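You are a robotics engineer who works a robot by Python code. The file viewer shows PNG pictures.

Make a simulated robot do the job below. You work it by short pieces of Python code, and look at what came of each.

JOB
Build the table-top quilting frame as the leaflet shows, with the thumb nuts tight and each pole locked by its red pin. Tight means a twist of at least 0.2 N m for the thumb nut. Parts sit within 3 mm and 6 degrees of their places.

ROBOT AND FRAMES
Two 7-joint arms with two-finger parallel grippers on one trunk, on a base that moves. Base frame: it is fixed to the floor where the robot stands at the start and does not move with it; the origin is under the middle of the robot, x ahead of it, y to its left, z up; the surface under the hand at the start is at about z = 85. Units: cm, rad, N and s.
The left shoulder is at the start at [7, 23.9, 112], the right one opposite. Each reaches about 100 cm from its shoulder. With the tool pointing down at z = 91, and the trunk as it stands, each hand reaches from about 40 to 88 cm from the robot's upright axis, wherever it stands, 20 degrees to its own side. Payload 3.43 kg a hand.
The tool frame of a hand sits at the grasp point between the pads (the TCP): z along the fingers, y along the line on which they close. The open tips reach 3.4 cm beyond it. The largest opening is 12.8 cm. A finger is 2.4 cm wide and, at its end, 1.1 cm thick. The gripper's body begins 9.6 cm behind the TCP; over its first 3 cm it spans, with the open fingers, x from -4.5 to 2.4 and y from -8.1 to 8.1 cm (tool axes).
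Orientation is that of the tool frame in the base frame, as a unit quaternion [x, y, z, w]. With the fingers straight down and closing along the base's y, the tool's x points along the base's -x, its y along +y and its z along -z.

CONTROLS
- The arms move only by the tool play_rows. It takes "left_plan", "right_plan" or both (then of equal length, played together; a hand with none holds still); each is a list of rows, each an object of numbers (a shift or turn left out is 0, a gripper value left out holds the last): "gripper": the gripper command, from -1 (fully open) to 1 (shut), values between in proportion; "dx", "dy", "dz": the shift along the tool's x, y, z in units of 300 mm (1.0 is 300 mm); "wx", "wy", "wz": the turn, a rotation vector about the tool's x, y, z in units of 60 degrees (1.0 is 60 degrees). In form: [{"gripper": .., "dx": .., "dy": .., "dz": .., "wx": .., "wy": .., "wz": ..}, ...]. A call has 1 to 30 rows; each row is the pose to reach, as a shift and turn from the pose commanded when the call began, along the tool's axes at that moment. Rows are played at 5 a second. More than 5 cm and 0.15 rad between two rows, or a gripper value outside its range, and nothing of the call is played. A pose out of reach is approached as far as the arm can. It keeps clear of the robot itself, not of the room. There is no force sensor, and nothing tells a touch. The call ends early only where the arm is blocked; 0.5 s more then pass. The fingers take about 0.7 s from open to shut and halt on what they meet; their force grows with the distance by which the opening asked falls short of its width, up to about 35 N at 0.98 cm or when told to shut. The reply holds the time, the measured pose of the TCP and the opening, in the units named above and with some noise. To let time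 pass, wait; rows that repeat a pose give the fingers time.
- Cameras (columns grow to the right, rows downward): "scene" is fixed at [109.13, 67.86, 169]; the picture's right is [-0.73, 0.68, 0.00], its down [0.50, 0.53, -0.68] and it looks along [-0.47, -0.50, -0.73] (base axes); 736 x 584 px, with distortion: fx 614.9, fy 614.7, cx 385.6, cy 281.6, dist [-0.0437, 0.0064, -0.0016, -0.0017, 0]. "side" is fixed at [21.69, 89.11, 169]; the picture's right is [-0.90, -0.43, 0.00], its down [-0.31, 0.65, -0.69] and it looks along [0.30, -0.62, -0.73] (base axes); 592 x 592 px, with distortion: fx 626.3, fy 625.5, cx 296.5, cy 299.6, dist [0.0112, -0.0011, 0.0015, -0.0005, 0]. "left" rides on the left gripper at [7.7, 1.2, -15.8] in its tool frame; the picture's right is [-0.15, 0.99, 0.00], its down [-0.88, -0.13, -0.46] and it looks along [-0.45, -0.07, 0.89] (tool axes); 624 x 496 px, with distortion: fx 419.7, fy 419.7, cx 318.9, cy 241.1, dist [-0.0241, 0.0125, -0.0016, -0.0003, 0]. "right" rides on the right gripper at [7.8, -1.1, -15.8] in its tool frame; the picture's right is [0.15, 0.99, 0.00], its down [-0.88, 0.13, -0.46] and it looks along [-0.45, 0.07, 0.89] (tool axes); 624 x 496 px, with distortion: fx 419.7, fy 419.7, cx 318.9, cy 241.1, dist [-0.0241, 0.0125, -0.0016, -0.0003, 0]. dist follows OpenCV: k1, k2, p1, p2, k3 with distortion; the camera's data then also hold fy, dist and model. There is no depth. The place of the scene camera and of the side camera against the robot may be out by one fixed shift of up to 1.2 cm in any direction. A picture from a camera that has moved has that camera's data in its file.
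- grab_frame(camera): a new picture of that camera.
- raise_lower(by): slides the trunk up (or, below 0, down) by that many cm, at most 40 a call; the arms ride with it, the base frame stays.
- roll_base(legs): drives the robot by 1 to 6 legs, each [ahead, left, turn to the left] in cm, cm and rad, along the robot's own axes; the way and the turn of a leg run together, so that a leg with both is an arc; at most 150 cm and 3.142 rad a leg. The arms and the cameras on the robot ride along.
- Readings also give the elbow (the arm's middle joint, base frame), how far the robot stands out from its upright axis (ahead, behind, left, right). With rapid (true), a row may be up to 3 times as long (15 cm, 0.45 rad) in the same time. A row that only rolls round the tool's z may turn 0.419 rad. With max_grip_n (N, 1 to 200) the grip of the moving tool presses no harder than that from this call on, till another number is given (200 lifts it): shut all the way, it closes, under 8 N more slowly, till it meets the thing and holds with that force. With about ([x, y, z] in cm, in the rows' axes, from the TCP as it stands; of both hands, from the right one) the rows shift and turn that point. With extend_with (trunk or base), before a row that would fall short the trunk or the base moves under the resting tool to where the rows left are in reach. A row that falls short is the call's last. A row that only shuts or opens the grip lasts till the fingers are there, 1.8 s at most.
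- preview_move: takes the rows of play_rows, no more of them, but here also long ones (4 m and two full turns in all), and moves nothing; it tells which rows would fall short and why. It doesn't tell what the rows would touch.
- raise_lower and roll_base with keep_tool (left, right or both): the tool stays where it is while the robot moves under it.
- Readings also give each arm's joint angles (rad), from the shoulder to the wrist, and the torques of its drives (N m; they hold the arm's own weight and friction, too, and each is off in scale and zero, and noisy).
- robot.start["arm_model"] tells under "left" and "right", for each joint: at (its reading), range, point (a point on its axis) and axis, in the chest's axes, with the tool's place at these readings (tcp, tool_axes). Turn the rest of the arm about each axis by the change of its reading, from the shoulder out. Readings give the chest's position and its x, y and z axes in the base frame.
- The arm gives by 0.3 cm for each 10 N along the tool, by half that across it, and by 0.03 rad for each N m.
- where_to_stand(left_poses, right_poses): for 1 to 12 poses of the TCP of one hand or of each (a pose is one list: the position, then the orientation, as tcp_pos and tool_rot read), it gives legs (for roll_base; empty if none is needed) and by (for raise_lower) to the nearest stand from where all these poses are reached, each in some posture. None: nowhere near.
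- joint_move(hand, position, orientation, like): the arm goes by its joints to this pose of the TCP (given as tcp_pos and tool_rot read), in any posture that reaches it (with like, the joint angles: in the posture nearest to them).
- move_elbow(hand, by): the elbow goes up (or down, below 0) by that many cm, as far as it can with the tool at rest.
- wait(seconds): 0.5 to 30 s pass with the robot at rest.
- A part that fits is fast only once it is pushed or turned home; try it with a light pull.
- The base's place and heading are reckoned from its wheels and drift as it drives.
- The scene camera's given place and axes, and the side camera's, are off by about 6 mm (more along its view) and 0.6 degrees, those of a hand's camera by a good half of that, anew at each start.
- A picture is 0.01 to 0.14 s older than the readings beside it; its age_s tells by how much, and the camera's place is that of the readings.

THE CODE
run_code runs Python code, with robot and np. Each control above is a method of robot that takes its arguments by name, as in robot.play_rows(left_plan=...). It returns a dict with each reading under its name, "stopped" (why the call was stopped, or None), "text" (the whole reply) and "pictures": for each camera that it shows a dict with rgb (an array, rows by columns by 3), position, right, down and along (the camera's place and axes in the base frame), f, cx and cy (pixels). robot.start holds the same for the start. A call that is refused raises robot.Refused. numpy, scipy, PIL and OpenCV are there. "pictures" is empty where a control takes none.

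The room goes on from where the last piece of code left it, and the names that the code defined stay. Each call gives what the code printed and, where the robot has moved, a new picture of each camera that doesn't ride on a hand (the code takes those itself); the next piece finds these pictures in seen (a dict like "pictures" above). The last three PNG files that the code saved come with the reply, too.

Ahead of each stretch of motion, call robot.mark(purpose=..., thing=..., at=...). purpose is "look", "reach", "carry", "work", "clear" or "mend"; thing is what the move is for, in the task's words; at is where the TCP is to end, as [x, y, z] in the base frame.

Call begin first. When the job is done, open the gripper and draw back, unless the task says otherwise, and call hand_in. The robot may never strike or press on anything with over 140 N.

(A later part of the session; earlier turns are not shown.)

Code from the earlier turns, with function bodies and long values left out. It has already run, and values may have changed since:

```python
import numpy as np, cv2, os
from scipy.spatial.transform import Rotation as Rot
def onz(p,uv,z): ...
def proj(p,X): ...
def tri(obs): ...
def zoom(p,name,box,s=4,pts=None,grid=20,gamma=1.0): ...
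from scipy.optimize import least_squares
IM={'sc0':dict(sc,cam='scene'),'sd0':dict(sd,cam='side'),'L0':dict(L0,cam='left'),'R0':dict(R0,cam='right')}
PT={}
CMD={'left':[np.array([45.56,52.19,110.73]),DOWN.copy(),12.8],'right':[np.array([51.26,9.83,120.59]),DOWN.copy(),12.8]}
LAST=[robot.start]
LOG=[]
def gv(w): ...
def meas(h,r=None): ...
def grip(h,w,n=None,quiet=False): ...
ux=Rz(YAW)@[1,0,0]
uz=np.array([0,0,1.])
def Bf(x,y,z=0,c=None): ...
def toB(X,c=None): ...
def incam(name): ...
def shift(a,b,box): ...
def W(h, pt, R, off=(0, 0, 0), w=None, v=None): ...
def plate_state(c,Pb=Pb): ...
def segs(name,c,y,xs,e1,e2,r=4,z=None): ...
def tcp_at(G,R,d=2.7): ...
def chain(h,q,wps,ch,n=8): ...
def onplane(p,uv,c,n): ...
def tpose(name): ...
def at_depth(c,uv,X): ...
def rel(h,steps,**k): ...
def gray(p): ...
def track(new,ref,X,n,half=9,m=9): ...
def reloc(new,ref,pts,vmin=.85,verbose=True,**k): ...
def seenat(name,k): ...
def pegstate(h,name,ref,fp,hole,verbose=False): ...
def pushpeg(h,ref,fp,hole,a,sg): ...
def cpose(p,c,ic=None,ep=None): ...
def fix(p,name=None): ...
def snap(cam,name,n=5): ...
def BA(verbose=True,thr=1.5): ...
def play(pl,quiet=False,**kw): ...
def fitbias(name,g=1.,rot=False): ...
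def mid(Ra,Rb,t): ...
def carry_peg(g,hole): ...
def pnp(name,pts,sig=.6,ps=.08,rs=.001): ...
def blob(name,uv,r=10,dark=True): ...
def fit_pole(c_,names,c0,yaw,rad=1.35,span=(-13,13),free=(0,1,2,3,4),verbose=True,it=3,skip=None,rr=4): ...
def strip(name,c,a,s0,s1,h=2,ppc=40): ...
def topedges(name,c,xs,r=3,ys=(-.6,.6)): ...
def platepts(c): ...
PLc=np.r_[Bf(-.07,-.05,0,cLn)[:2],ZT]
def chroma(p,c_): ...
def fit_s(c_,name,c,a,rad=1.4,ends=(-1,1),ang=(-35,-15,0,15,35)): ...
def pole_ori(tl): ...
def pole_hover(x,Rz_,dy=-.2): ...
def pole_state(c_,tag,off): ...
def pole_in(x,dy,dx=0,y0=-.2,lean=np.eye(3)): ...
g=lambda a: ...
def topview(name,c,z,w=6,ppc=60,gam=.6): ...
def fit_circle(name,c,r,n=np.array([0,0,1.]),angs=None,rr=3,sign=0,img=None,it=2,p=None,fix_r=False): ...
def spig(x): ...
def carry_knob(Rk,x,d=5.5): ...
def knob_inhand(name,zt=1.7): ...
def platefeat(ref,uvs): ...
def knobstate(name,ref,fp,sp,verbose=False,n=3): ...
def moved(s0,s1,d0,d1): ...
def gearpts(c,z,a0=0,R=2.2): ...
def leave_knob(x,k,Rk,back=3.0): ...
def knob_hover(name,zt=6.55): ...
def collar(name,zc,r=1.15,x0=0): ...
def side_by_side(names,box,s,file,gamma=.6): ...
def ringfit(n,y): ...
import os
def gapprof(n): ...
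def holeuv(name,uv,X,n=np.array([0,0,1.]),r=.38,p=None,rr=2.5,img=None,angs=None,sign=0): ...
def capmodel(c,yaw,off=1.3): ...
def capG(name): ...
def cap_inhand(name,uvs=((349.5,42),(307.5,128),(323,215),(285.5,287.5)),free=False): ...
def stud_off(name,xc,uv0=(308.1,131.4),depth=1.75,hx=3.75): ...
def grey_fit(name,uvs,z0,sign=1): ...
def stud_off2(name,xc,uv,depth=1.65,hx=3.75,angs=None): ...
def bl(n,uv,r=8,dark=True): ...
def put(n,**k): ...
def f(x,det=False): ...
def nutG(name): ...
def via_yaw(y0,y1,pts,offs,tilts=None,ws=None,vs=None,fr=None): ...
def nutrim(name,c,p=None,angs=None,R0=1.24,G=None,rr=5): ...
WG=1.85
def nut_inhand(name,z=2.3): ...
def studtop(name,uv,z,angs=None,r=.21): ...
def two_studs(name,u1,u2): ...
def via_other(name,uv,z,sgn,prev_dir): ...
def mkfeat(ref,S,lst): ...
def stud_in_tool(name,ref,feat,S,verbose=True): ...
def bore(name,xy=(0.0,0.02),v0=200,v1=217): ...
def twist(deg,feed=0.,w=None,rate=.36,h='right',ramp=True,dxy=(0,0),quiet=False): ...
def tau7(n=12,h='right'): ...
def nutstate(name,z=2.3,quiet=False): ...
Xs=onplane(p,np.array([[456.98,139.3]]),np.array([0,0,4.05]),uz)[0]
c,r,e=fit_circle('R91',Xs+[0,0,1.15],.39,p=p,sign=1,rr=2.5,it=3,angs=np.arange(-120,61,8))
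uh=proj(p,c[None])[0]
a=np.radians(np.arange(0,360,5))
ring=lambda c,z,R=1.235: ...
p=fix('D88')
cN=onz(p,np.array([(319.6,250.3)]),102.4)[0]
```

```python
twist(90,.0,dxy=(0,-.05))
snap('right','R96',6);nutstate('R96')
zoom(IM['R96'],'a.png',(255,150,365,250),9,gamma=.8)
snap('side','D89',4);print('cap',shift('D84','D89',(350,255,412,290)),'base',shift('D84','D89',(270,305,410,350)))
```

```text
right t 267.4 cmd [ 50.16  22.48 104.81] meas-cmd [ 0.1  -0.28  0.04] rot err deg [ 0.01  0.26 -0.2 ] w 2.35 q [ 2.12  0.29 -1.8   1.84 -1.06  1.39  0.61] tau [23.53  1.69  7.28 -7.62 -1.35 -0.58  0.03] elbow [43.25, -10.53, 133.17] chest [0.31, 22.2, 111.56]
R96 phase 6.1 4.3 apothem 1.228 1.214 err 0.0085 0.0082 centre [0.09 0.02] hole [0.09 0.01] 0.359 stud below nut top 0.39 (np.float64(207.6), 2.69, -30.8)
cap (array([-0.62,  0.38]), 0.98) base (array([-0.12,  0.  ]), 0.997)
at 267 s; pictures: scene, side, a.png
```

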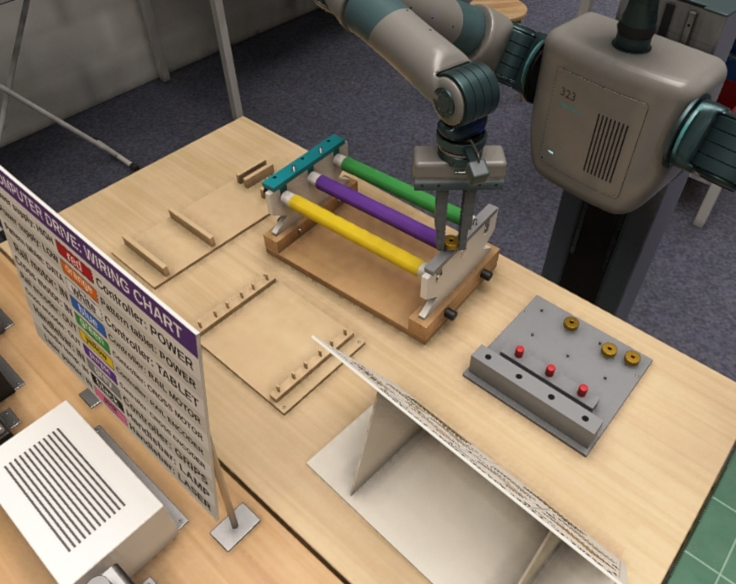

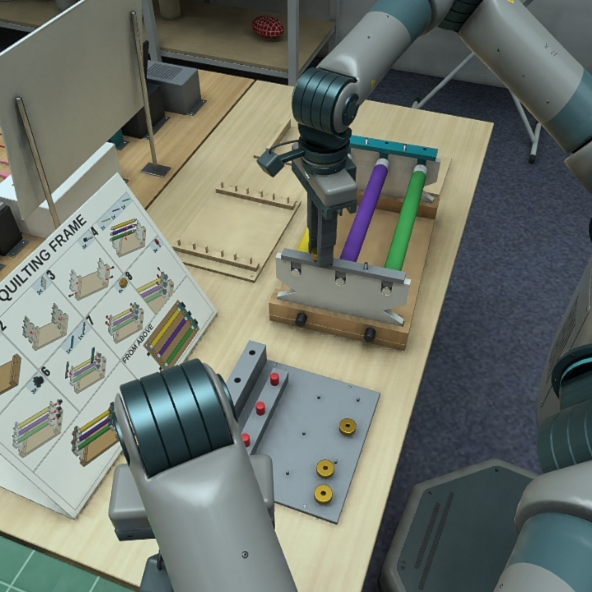

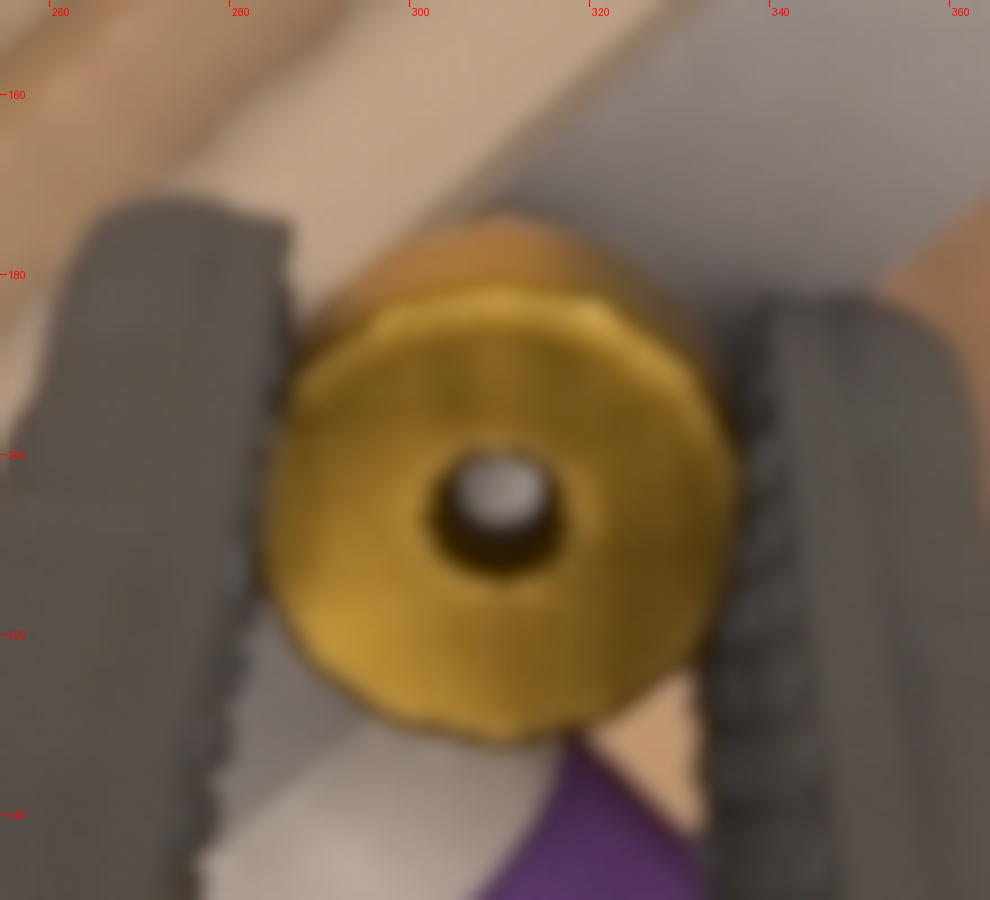

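```python
AM=robot.start['arm_model']['right'];print(AM['range'],AM['slides'])
def frames(q,h='right'):
    m=robot.start['arm_model'][h];R=np.eye(3);t=np.zeros(3);out=[]
    for j in range(7):
        a=R@np.array(m['axis'][j],float);pt=R@np.array(m['point'][j],float)+t
        Rj=Rot.from_rotvec(a*(q[j]-m['at'][j])).as_matrix();R=Rj@R;t=Rj@(t-pt)+pt;out.append((a,pt,R.copy()))
    return out,R@np.array(m['tcp'],float)+t
def regs(q,j):
    F,tcp=frames(q);a=F[j][0];g=np.array([0,0,-1.]);x=[1.]
    for k in range(j,7):
        for e in np.eye(3):x.append(a@np.cross(F[k][2]@e,g))
    return np.array(x)
Q=np.array([r['right_joint angles'] for c,r in LOG if 'right_joint angles' in r]);T=np.array([r['right_joint torques'] for c,r in LOG if 'right_joint angles' in r])
keep=np.r_[True,np.abs(np.diff(Q,axis=0)).max(1)>.003];Q=Q[keep];T=T[keep];print(len(Q))
dQ=np.sign(np.r_[np.zeros((1,7)),np.diff(Q,axis=0)])*(np.abs(np.r_[np.zeros((1,7)),np.diff(Q,axis=0)])>.002)
GM={}
for j in range(7):
    A=np.array([np.r_[regs(q,j),d[j]] for q,d in zip(Q,dQ)]);sc=[.5,.5,.3,.3,.1,.08,.04][j]
    so=least_squares(lambda w:np.r_[(A@w-T[:,j])/sc,w*.02],np.zeros(A.shape[1]),loss='cauchy');GM[j]=so.x
    res=T[:,j]-A@so.x;print(j+1,'fric',so.x[-1].round(3),'mad',np.median(np.abs(res)).round(3),'last',res[-8:].round(2))
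def load(r=None,off=2.8,quiet=False):
    r=r or LAST[0];q=np.array(r['right_joint angles']);res=np.array([r['right_joint torques'][j]-regs(q,j)@GM[j][:-1] for j in range(7)])
    F,tcp=frames(q);pt=tcp+meas('right',r)[1][:,2]*off;J=np.array([np.cross(F[j][0],(pt-F[j][1])/100) for j in range(7)]);sc=np.array([.7,.7,.4,.5,.12,.1])
    f=np.linalg.lstsq(J[:6]/sc[:,None],res[:6]/sc,rcond=None)[0]
    if not quiet:print('hand pushes with (frame axes) N',toB(f,np.zeros(3)).round(1),'twist',res[6].round(2))
    return toB(f,np.zeros(3)),res[6]
for c,r in LOG[-8:]:load(r)
```

```text
[[-1.15192, 2.96706], [-0.40143, 2.56563], [-2.56563, 2.56563], [0.03491, 2.51327], [-2.86234, 2.86234], [-2.00713, 2.00713], [-3.00197, 3.00197]] [False, False, False, False, False, False, False]
107
1 fric 0.003 mad 0.367 last [ 0.02  0.23 -0.11  0.03 -0.35 -0.17 -0.4  -0.15]
2 fric 0.028 mad 0.502 last [-0.17  0.04  1.23 -0.33 -0.33 -0.57 -0.11 -0.97]
3 fric 0.136 mad 0.259 last [-0.47 -0.25  0.07 -0.04 -0.16 -1.02 -1.89 -2.16]
4 fric 0.031 mad 0.325 last [-0.24  0.36  0.22 -0.03 -0.34 -0.36 -0.01 -2.28]
5 fric -0.011 mad 0.086 last [-0.02  0.12 -0.05 -0.18  0.02  0.03 -0.48 -1.27]
6 fric 0.005 mad 0.057 last [ 0.01  0.03  0.04 -0.04 -0.02 -0.05 -0.38 -0.42]
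7 fric 0.002 mad 0.044 last [-0.03  0.03 -0.06 -0.04 -0.05 -0.06  0.08  0.06]
hand pushes with (frame axes) N [-0.1 -0.2 -0.1] twist -0.05
hand pushes with (frame axes) N [-0.5 -0.1 -0.1] twist 0.03
hand pushes with (frame axes) N [ 0.2 -0.3 -0.1] twist -0.06
hand pushes with (frame axes) N [ 0.6  0.1 -0.5] twist -0.04
hand pushes with (frame axes) N [-0.   0.1 -0.8] twist -0.05
hand pushes with (frame axes) N [ 0.1  0.2 -2.3] twist -0.06
hand pushes with (frame axes) N [ 2.2  0.9 -4.7] twist 0.09
hand pushes with (frame axes) N [ 5.5  0.1 -4.3] twist 0.06
at 267 s; pictures: none, as the robot has not moved
```

```python
import re
def room(r=None):
    t=(r or LAST[0])['text'];m=re.search(r"right joints allow a turn about the tool's z of: \[(.*?), (.*?)\]",t);return np.degrees([float(m.group(1)),float(m.group(2))])
print(room())
twist(125,.0,dxy=-.13*ux[:2]);load()
snap('right','R97',6);nutstate('R97');print(room())
zoom(IM['R97'],'a.png',(255,150,365,250),9,gamma=.8)
snap('side','D90',4);print('cap',shift('D84','D90',(350,255,412,290)),'base',shift('D84','D90',(270,305,410,350)))
```

```text
[ 170.   -209.99]
right t 269.4 cmd [ 50.03  22.45 104.81] meas-cmd [ 0.41 -0.21 -0.07] rot err deg [0.32 0.04 0.24] w 2.35 q [ 2.44  0.15 -2.21  1.85 -0.73  1.05  2.52] tau [21.67  3.74  5.27 -6.3   0.29  0.15  0.01] elbow [36.04, -5.45, 142.9] chest [0.48, 22.25, 111.57]
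hand pushes with (frame axes) N [-1.1 -0.7 -4.9] twist 0.04
R97 phase 2.6 3.7 apothem 1.212 1.204 err 0.0059 0.0066 centre [0.07 0.02] hole [0.07 0.02] 0.363 stud below nut top 0.38 (np.float64(208.2), 2.68, -52.2)
[  50.02 -339.99]
cap (array([-0.38, -0.25]), 0.966) base (array([-0.12,  0.  ]), 0.995)
at 269 s; pictures: scene, side, a.png
```

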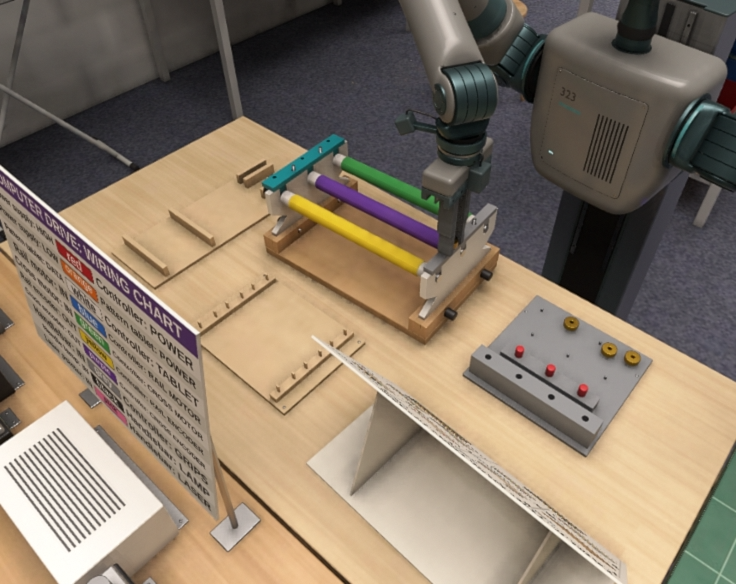

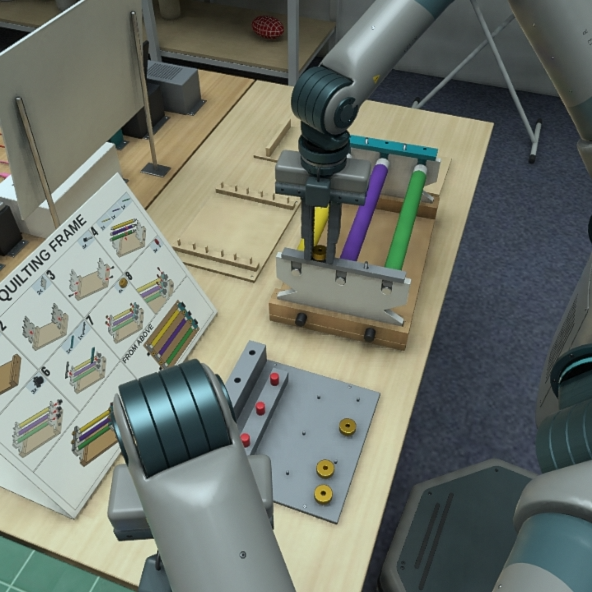

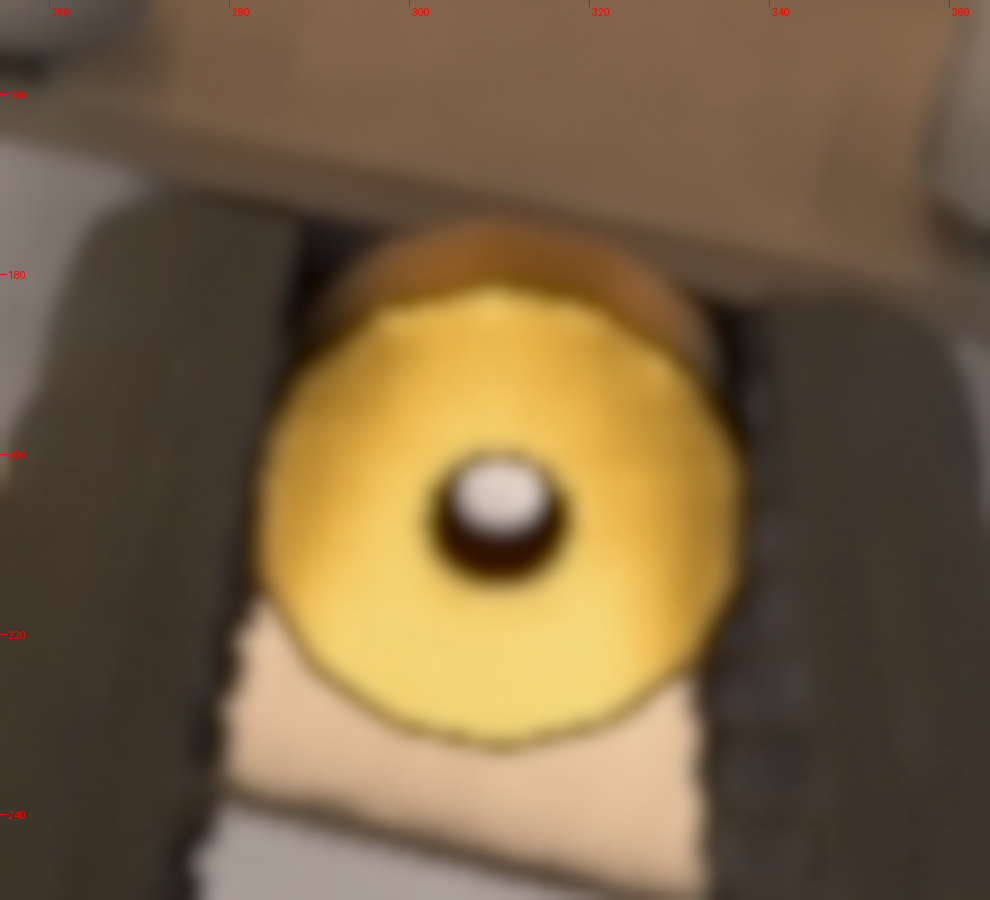

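```python
def rewind(deg,to=None,wopen=3.4,dz=0.,quiet=True):
    p0,R0,w0=CMD['right'];to=p0 if to is None else np.array(to,float)
    grip('right',wopen,quiet=True)
    twist(-deg,feed=p0[2]-to[2],dxy=(to-p0)[:2],rate=.41,quiet=quiet)
rewind(330,to=(50.11,22.51,104.85),quiet=False)
snap('right','R98',6);nutstate('R98');print(room())
grip('right',WG);load()
snap('right','R99',6);nutstate('R99')
side_by_side(['R98','R99'],(268,160,352,245),7,'a.png',gamma=1.0);os.remove('t.png')
snap('scene','S89',6);print('scene nut vs S87',shift('S87','S89',(448,234,458,249)))
zoom(IM['S89'],'b.png',(420,200,480,260),16,grid=10)
```

```text
right t 273.8 cmd [ 50.11  22.51 104.85] meas-cmd [ 0.33 -0.22 -0.06] rot err deg [-0.11  0.34  0.33] w 3.46 q [ 1.77  0.29 -1.35  1.84 -1.31  1.78 -2.81] tau [25.83  0.72  9.04 -2.64 -0.06 -0.05 -0.08] elbow [48.25, -10.47, 120.99] chest [0.4, 22.01, 111.87]
R98 phase -2.1 -2.0 apothem 1.198 1.205 err 0.0045 0.0064 centre [0.06 0.02] hole [0.06 0.02] 0.36 stud below nut top 0.38 (np.float64(208.5), 2.68, -53.6)
[359.99 -10.03]
right t 274.4 cmd [ 50.11  22.51 104.85] meas-cmd [ 0.31 -0.26 -0.06] rot err deg [0.25 0.04 0.17] w 2.49 q [ 1.77  0.29 -1.35  1.85 -1.31  1.77 -2.81] tau [25.38  1.62  9.77 -2.13  0.19 -0.05  0.  ] elbow [47.88, -11.01, 120.74] chest [0.41, 22.02, 111.86]
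hand pushes with (frame axes) N [-1.  -0.4  0.7] twist 0.03
R99 phase -1.5 -1.8 apothem 1.215 1.205 err 0.006 0.0068 centre [0.06 0.02] hole [0.06 0.02] 0.36 stud below nut top 0.39 (np.float64(208.4), 2.69, -54.5)
scene nut vs S87 (array([-0.5,  0.5]), 0.914)
at 274 s; pictures: scene, side, a.png, b.png
```

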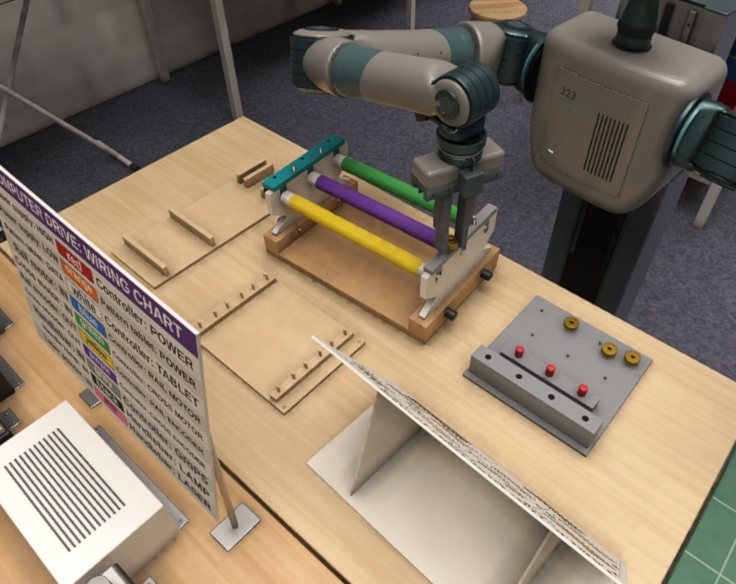

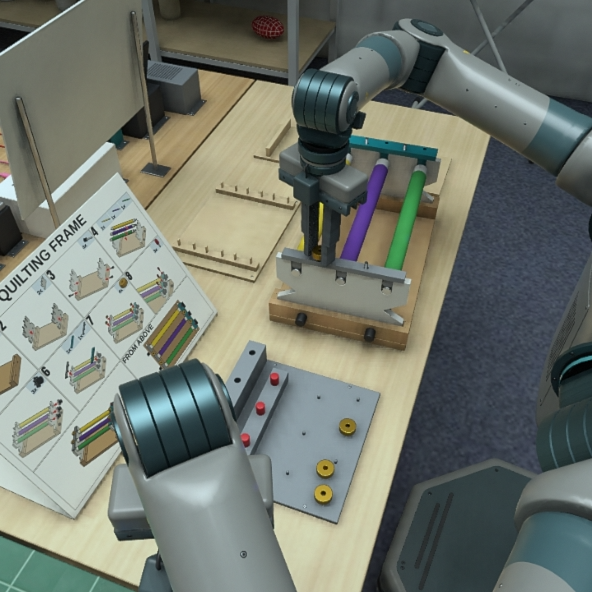

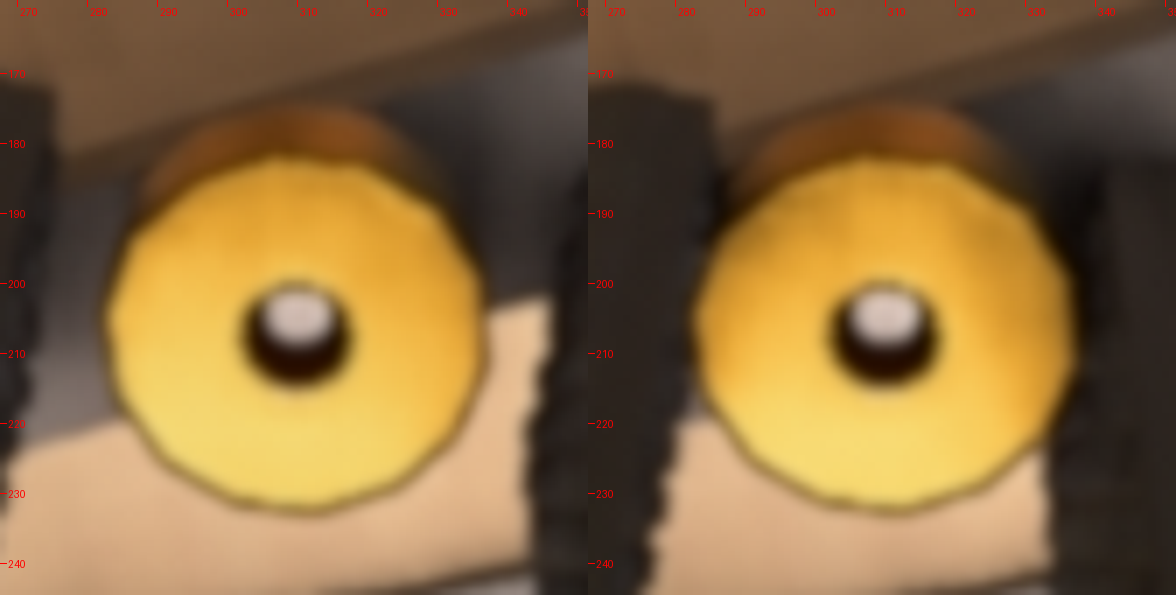

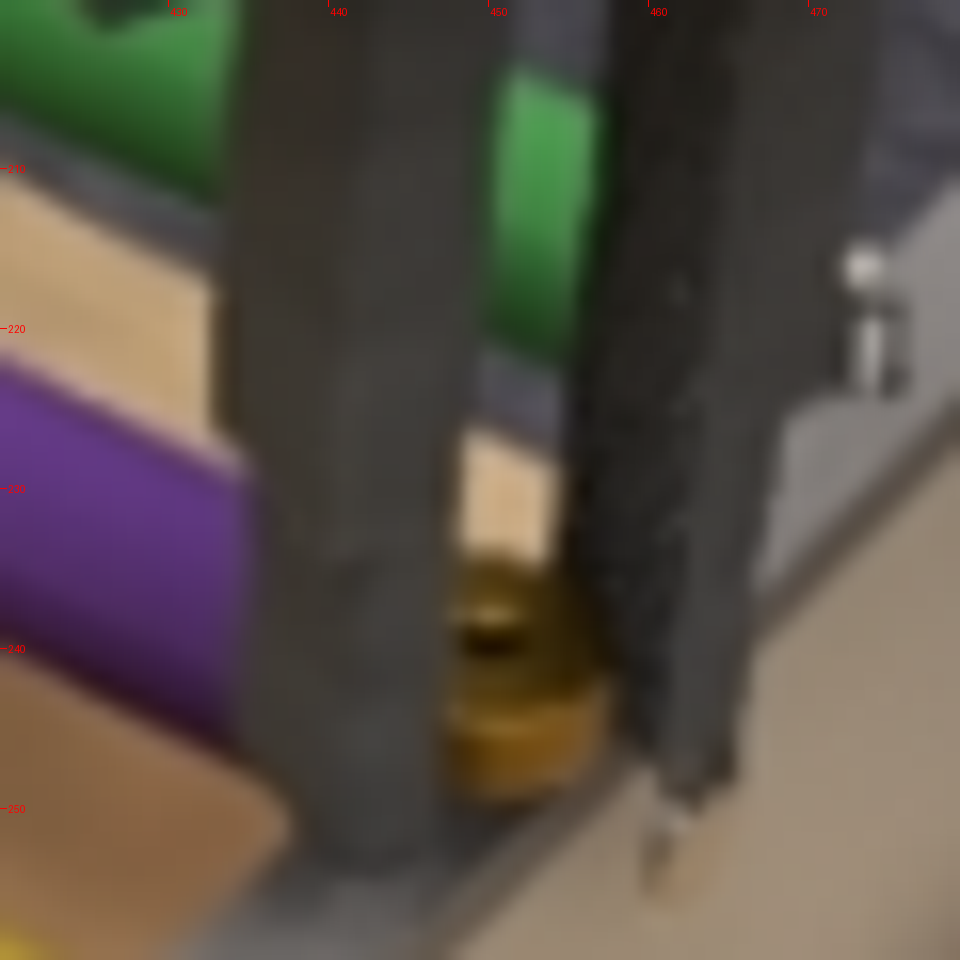

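```python
tot=0
for i in range(6):
    twist(55,.025,dxy=-.012*ux[:2],quiet=True,ramp=False,rate=.33);tot+=55
    f,tw=load(quiet=True);p,R=meas('right');er=np.degrees(Rot.from_matrix(R@CMD['right'][1].T).as_rotvec())[2]
    snap('right','R100',4);ph,hh,dep=nutstate('R100',quiet=True)
    print(tot,'f',f.round(1),'twist',round(tw,2),'yaw lag',round(er,2),'w',LAST[0]['right_width'],'phase',ph,'hole',hh[:2],'depth',round(dep,2))
    if tw>.17:break
zoom(IM['R100'],'a.png',(255,150,365,250),9,gamma=.8)
```

```text
55 f [-3.   0.8 -1. ] twist 0.02 yaw lag 0.19 w 2.49 phase -1.1 hole [0.06 0.02] depth 0.39
110 f [-0.2  0.9 -1.3] twist 0.1 yaw lag 0.28 w 2.49 phase -1.3 hole [0.05 0.02] depth 0.33
165 f [ 1.8  0.  -0.9] twist 0.05 yaw lag 0.22 w 2.47 phase 0.0 hole [0.05 0.01] depth 0.3
220 f [-1.4  0.2 -1.7] twist 0.0 yaw lag -0.01 w 2.35 phase 11.2 hole [-0.13  0.01] depth 0.29
275 f [-2.1  0.9 -3.2] twist 0.03 yaw lag 0.1 w 2.35 phase 10.7 hole [-0.14  0.01] depth 0.27
330 f [ 1.9 -0.1 -1.9] twist 0.09 yaw lag 0.24 w 2.35 phase 8.7 hole [-0.14  0.02] depth 0.28
at 282 s; pictures: scene, side, a.png
```

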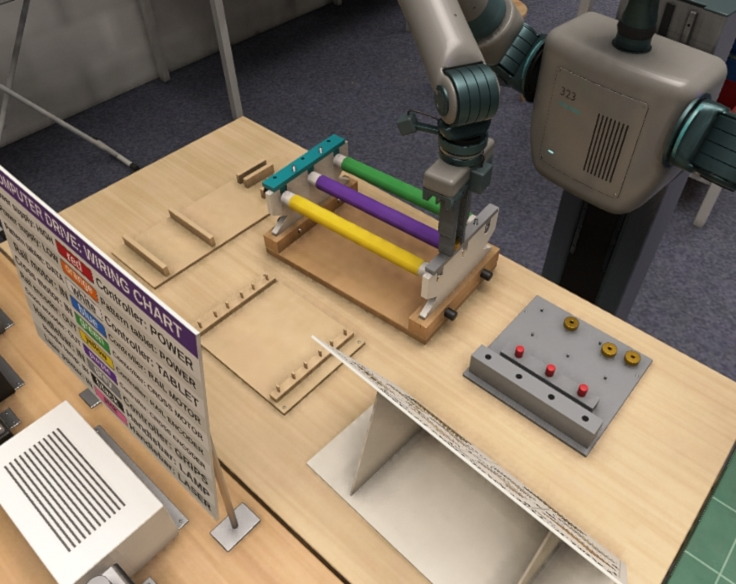

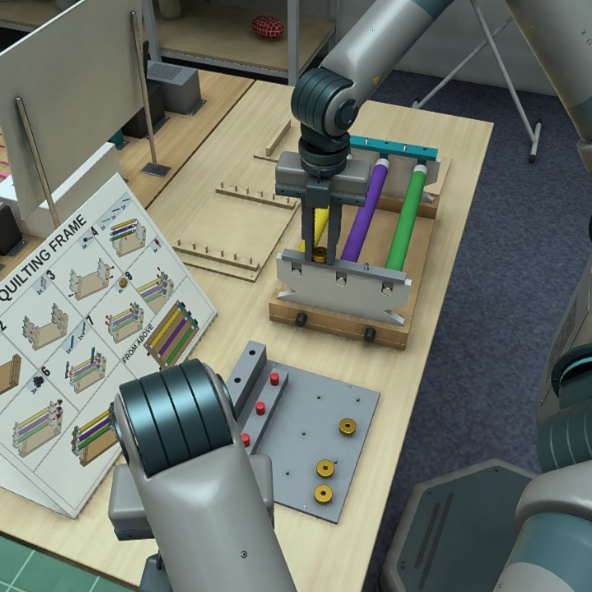

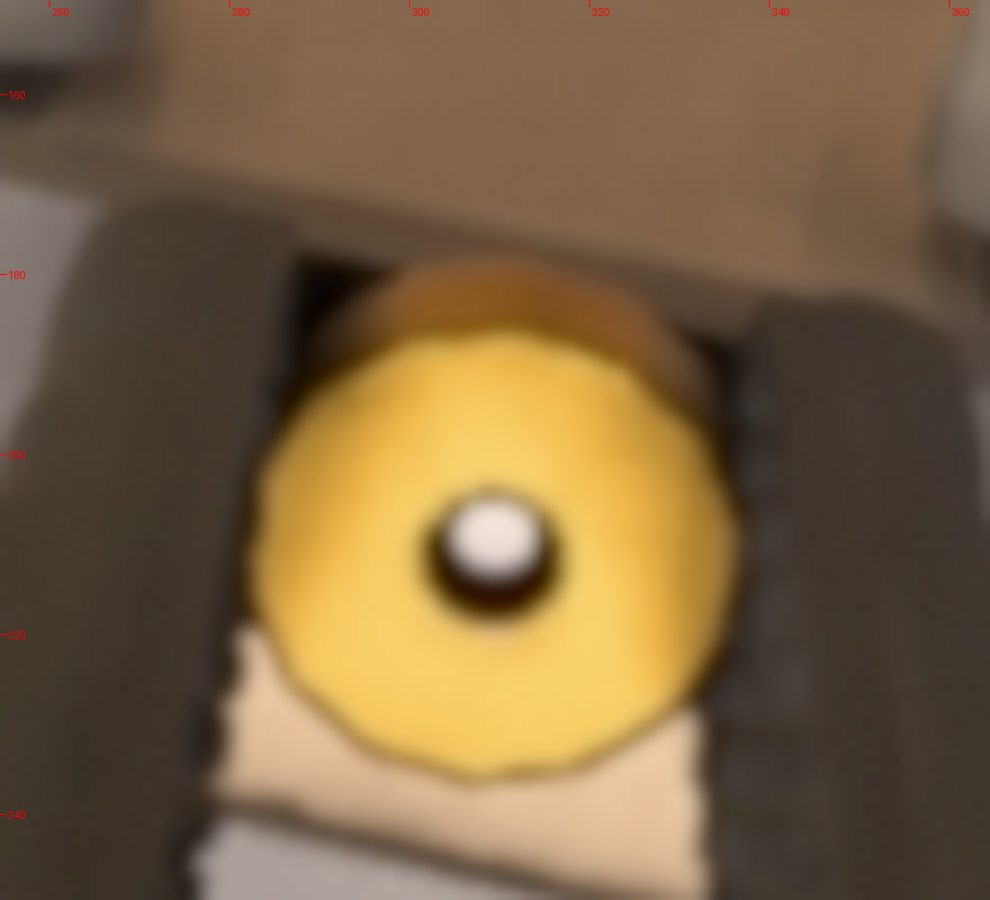

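```python
def step_report(tag,name='R100'):
    f,tw=load(quiet=True);p,R=meas('right');er=np.degrees(Rot.from_matrix(R@CMD['right'][1].T).as_rotvec())[2]
    snap('right',name,4);ph,hh,dep=nutstate(name,quiet=True)
    print(tag,'f',f.round(1),'twist',round(tw,2),'yaw lag',round(er,2),'w',LAST[0]['right_width'],'phase',ph,'hole',hh[:2],'depth',round(dep,2));return tw
rewind(315,to=(50.10,22.47,104.80))
grip('right',WG,quiet=True);step_report('grip')
tot=0
for i in range(5):
    twist(63,.022,dxy=-.012*ux[:2],quiet=True,ramp=False,rate=.37);tot+=63
    if step_report(tot)>.17:break
zoom(IM['R100'],'a.png',(255,150,365,250),9,gamma=.8)
```

```text
grip f [-1.  -0.4  0.5] twist 0.05 yaw lag 0.05 w 2.35 phase -8.2 hole [-0.08  0.02] depth 0.28
63 f [-1.1 -0.6 -1.3] twist 0.04 yaw lag -0.04 w 2.35 phase -9.0 hole [-0.08  0.02] depth 0.24
126 f [-1.  -0.4 -1.4] twist 0.11 yaw lag 0.17 w 2.35 phase -9.3 hole [-0.06  0.03] depth 0.22
189 f [-0.7 -0.7  1.7] twist 0.03 yaw lag 0.03 w 2.35 phase -8.5 hole [-0.07  0.01] depth 0.2
252 f [ 0.7  0.6 -2.2] twist 0.02 yaw lag -0.01 w 2.35 phase -6.8 hole [-0.07  0.01] depth 0.2
315 f [-0.5 -0.4 -3.6] twist 0.05 yaw lag 0.07 w 2.35 phase -8.0 hole [-0.08  0.01] depth 0.19
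at 293 s; pictures: scene, side, a.png
```

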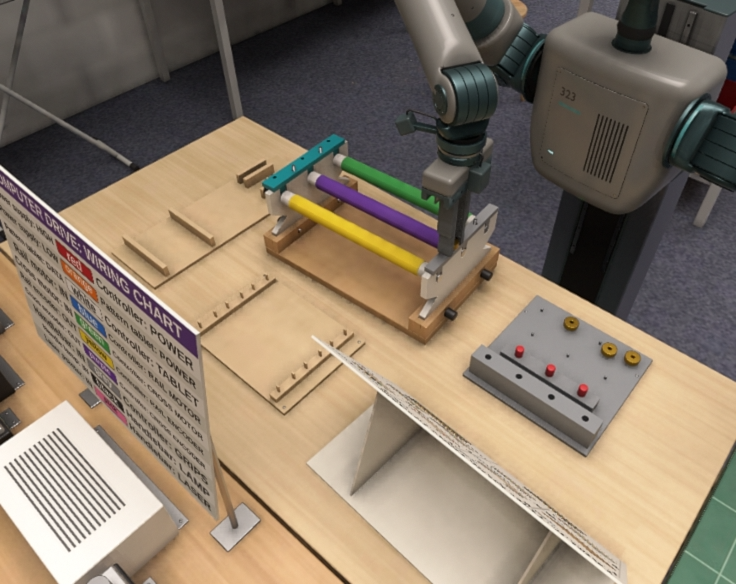

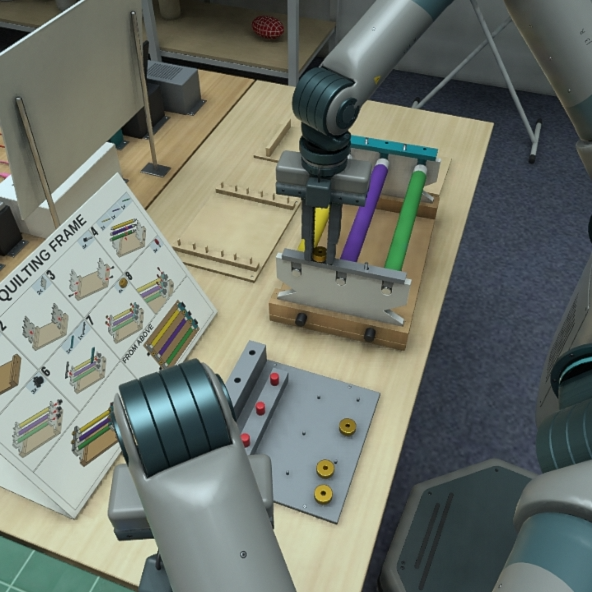

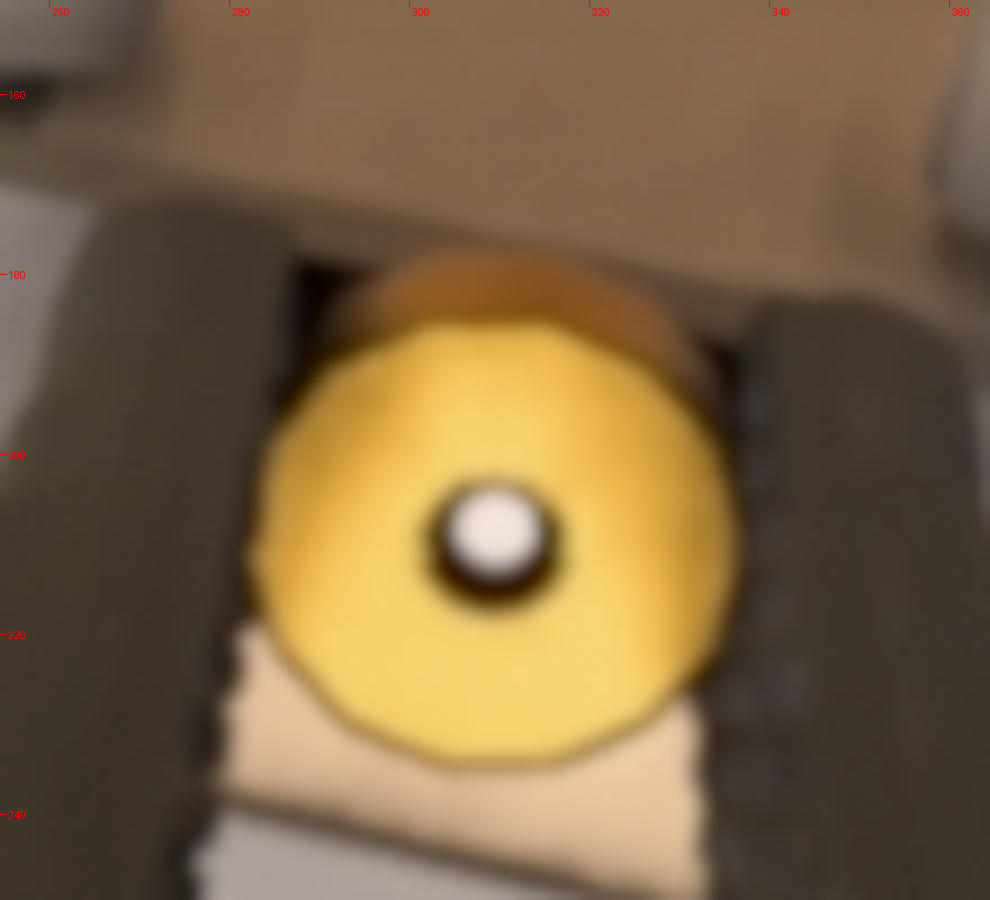

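```python
snap('side','D91',14)
zoom(IM['D91'],'c.png',(298,235,342,272),24,grid=5,gamma=.6)
p=fix('D91');hu=bl('D91',(319.6,251.8),3);print(hu,bl('D88',(319.6,250.4),3))
ref=fix('D84');print('cap',shift('D84','D91',(350,255,412,290)))
print(proj(p,np.array([Bf(3.75,0,z,PLc) for z in (1.0,2.1,2.3,2.5)])),proj(p,np.array([Bf(-3.75,0,z,PLc) for z in (1.0,2.1)])))
zoom(IM['D83'],'b.png',(298,235,342,272),24,grid=5,gamma=.6)
```

```text
[319.62 251.65] [319.47 250.94]
cap (array([-0.38,  0.5 ]), 0.965)
[[319.78 257.98]
 [319.98 252.89]
 [320.01 251.96]
 [320.05 251.02]] [[365.71 267.23]
 [366.29 262.14]]
at 293 s; pictures: c.png, b.png
```

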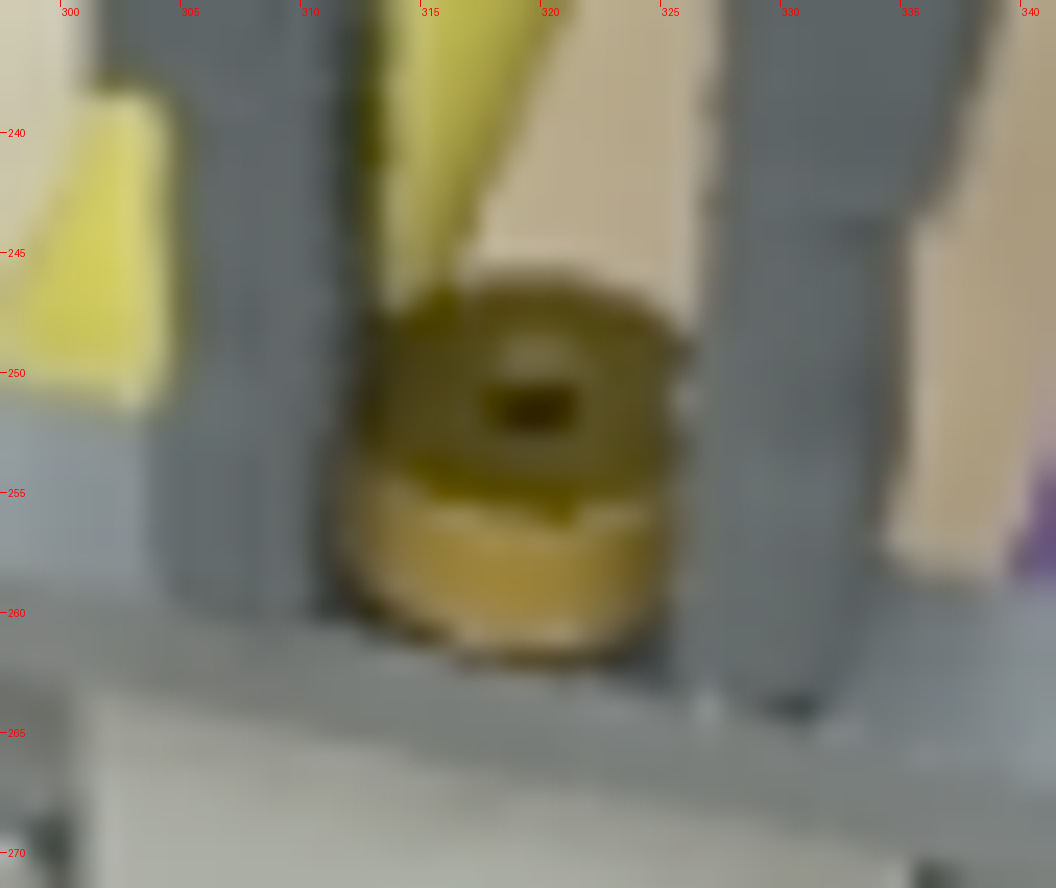

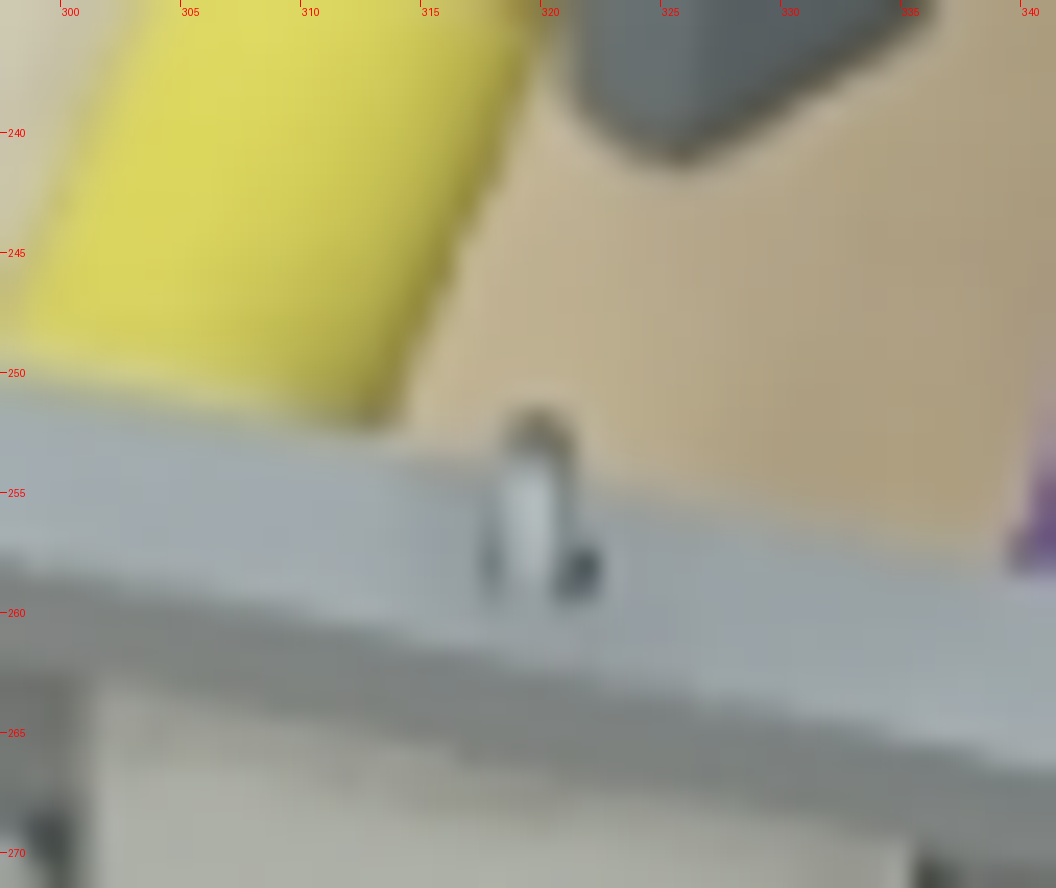

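```python
rewind(315,to=(50.10,22.49,104.70))
grip('right',WG,quiet=True);step_report('grip')
tot=0
for i in range(4):
    twist(78.75,.022,dxy=-.012*ux[:2],quiet=True,ramp=False,rate=.37);tot+=78.75
    if step_report(tot)>.17:break
zoom(IM['R100'],'a.png',(255,150,365,250),9,gamma=.8)
```

```text
grip f [ 1.2 -0.   0.5] twist 0.02 yaw lag 0.25 w 2.34 phase -2.7 hole [-0.04  0.01] depth 0.16
78.75 f [ 1.5  0.5 -3.4] twist 0.03 yaw lag 0.02 w 2.34 phase -2.0 hole [-0.04  0.02] depth 0.15
157.5 f [ 0.8  0.1 -1.7] twist 0.03 yaw lag 0.01 w 2.34 phase -0.7 hole [-0.04  0.01] depth 0.17
236.25 f [-2.7  1.  -2.1] twist 0.1 yaw lag 0.2 w 2.34 phase -2.0 hole [-0.04  0.01] depth 0.08
315.0 f [-0.8 -0.1 -7.9] twist 0.07 yaw lag -0.09 w 2.34 phase -1.9 hole [-0.05  0.01] depth 0.07
at 303 s; pictures: scene, side, a.png
```

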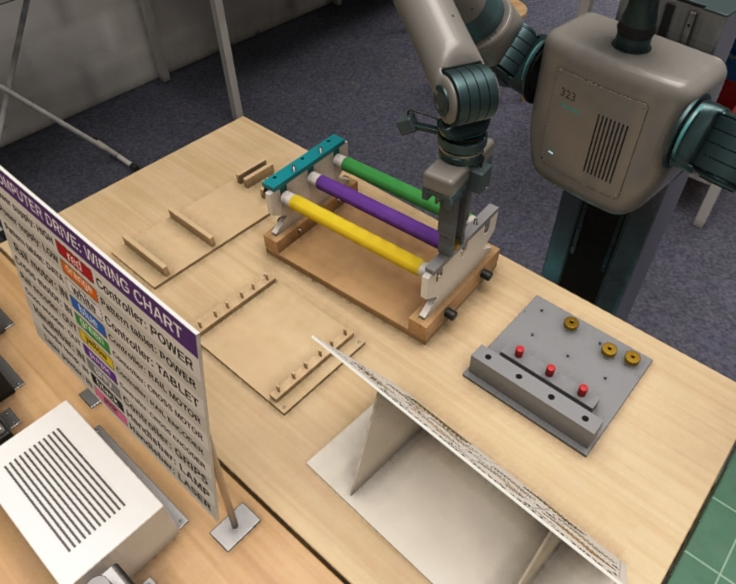

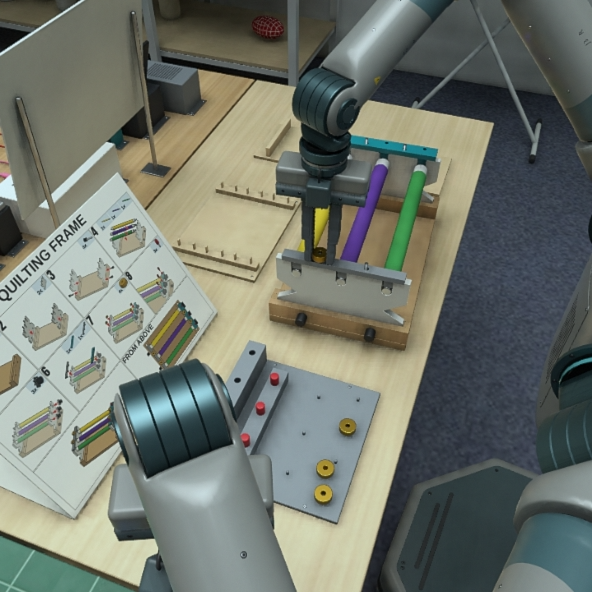

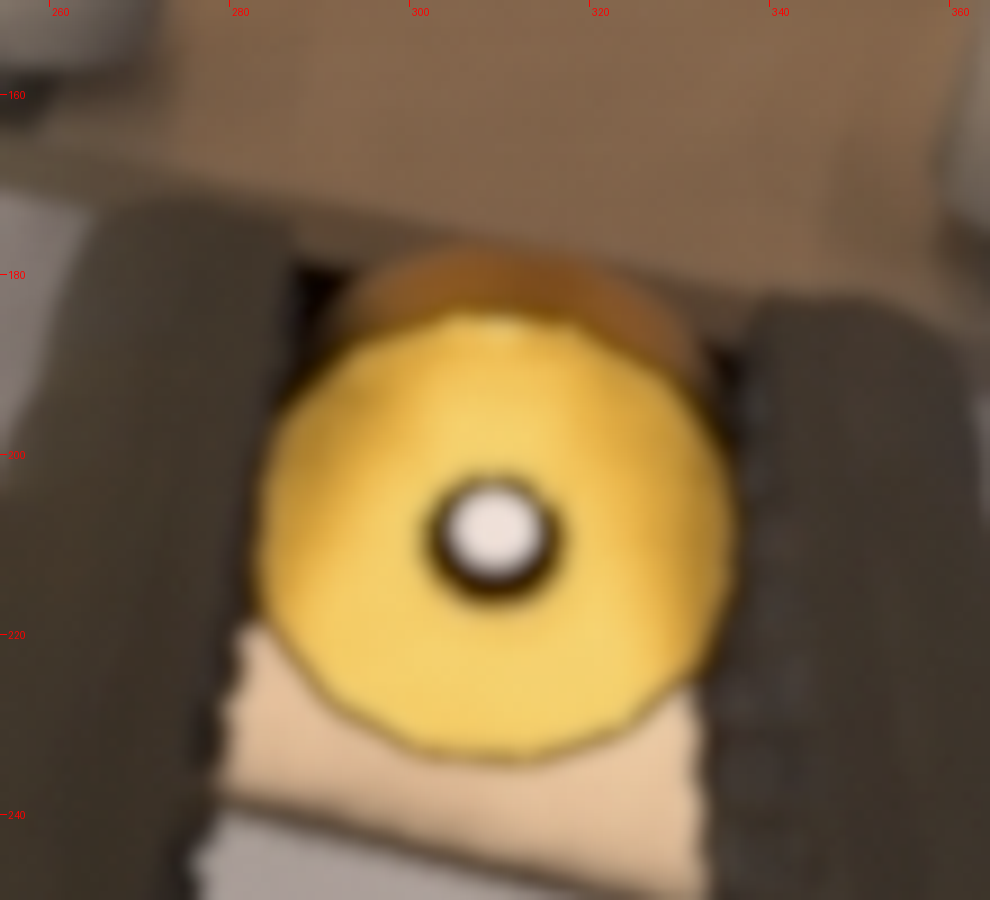

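```python
rewind(315,to=(50.10,22.49,104.72))
grip('right',WG,quiet=True);step_report('grip')
tot=0
for i in range(4):
    twist(78.75,.015,dxy=-.012*ux[:2],quiet=True,ramp=False,rate=.37);tot+=78.75
    if step_report(tot)>.17:break
zoom(IM['R100'],'a.png',(255,150,365,250),9,gamma=.8)
```

```text
grip f [ 0.5 -0.3  0. ] twist -0.05 yaw lag 0.15 w 2.34 phase 2.3 hole [-0.    0.01] depth 0.07
78.75 f [ 1.9 -0.2 -0. ] twist 0.04 yaw lag 0.24 w 2.34 phase 2.8 hole [-0.    0.02] depth 0.05
157.5 f [-1.7 -0.4 -0.7] twist 0.17 yaw lag 0.26 w 2.34 phase 2.7 hole [0.   0.01] depth 0.08
236.25 f [-2.1  0.5 -2.3] twist 0.29 yaw lag 0.43 w 2.34 phase 2.5 hole [0.02 0.  ] depth 0.01
at 312 s; pictures: scene, side, a.png
```

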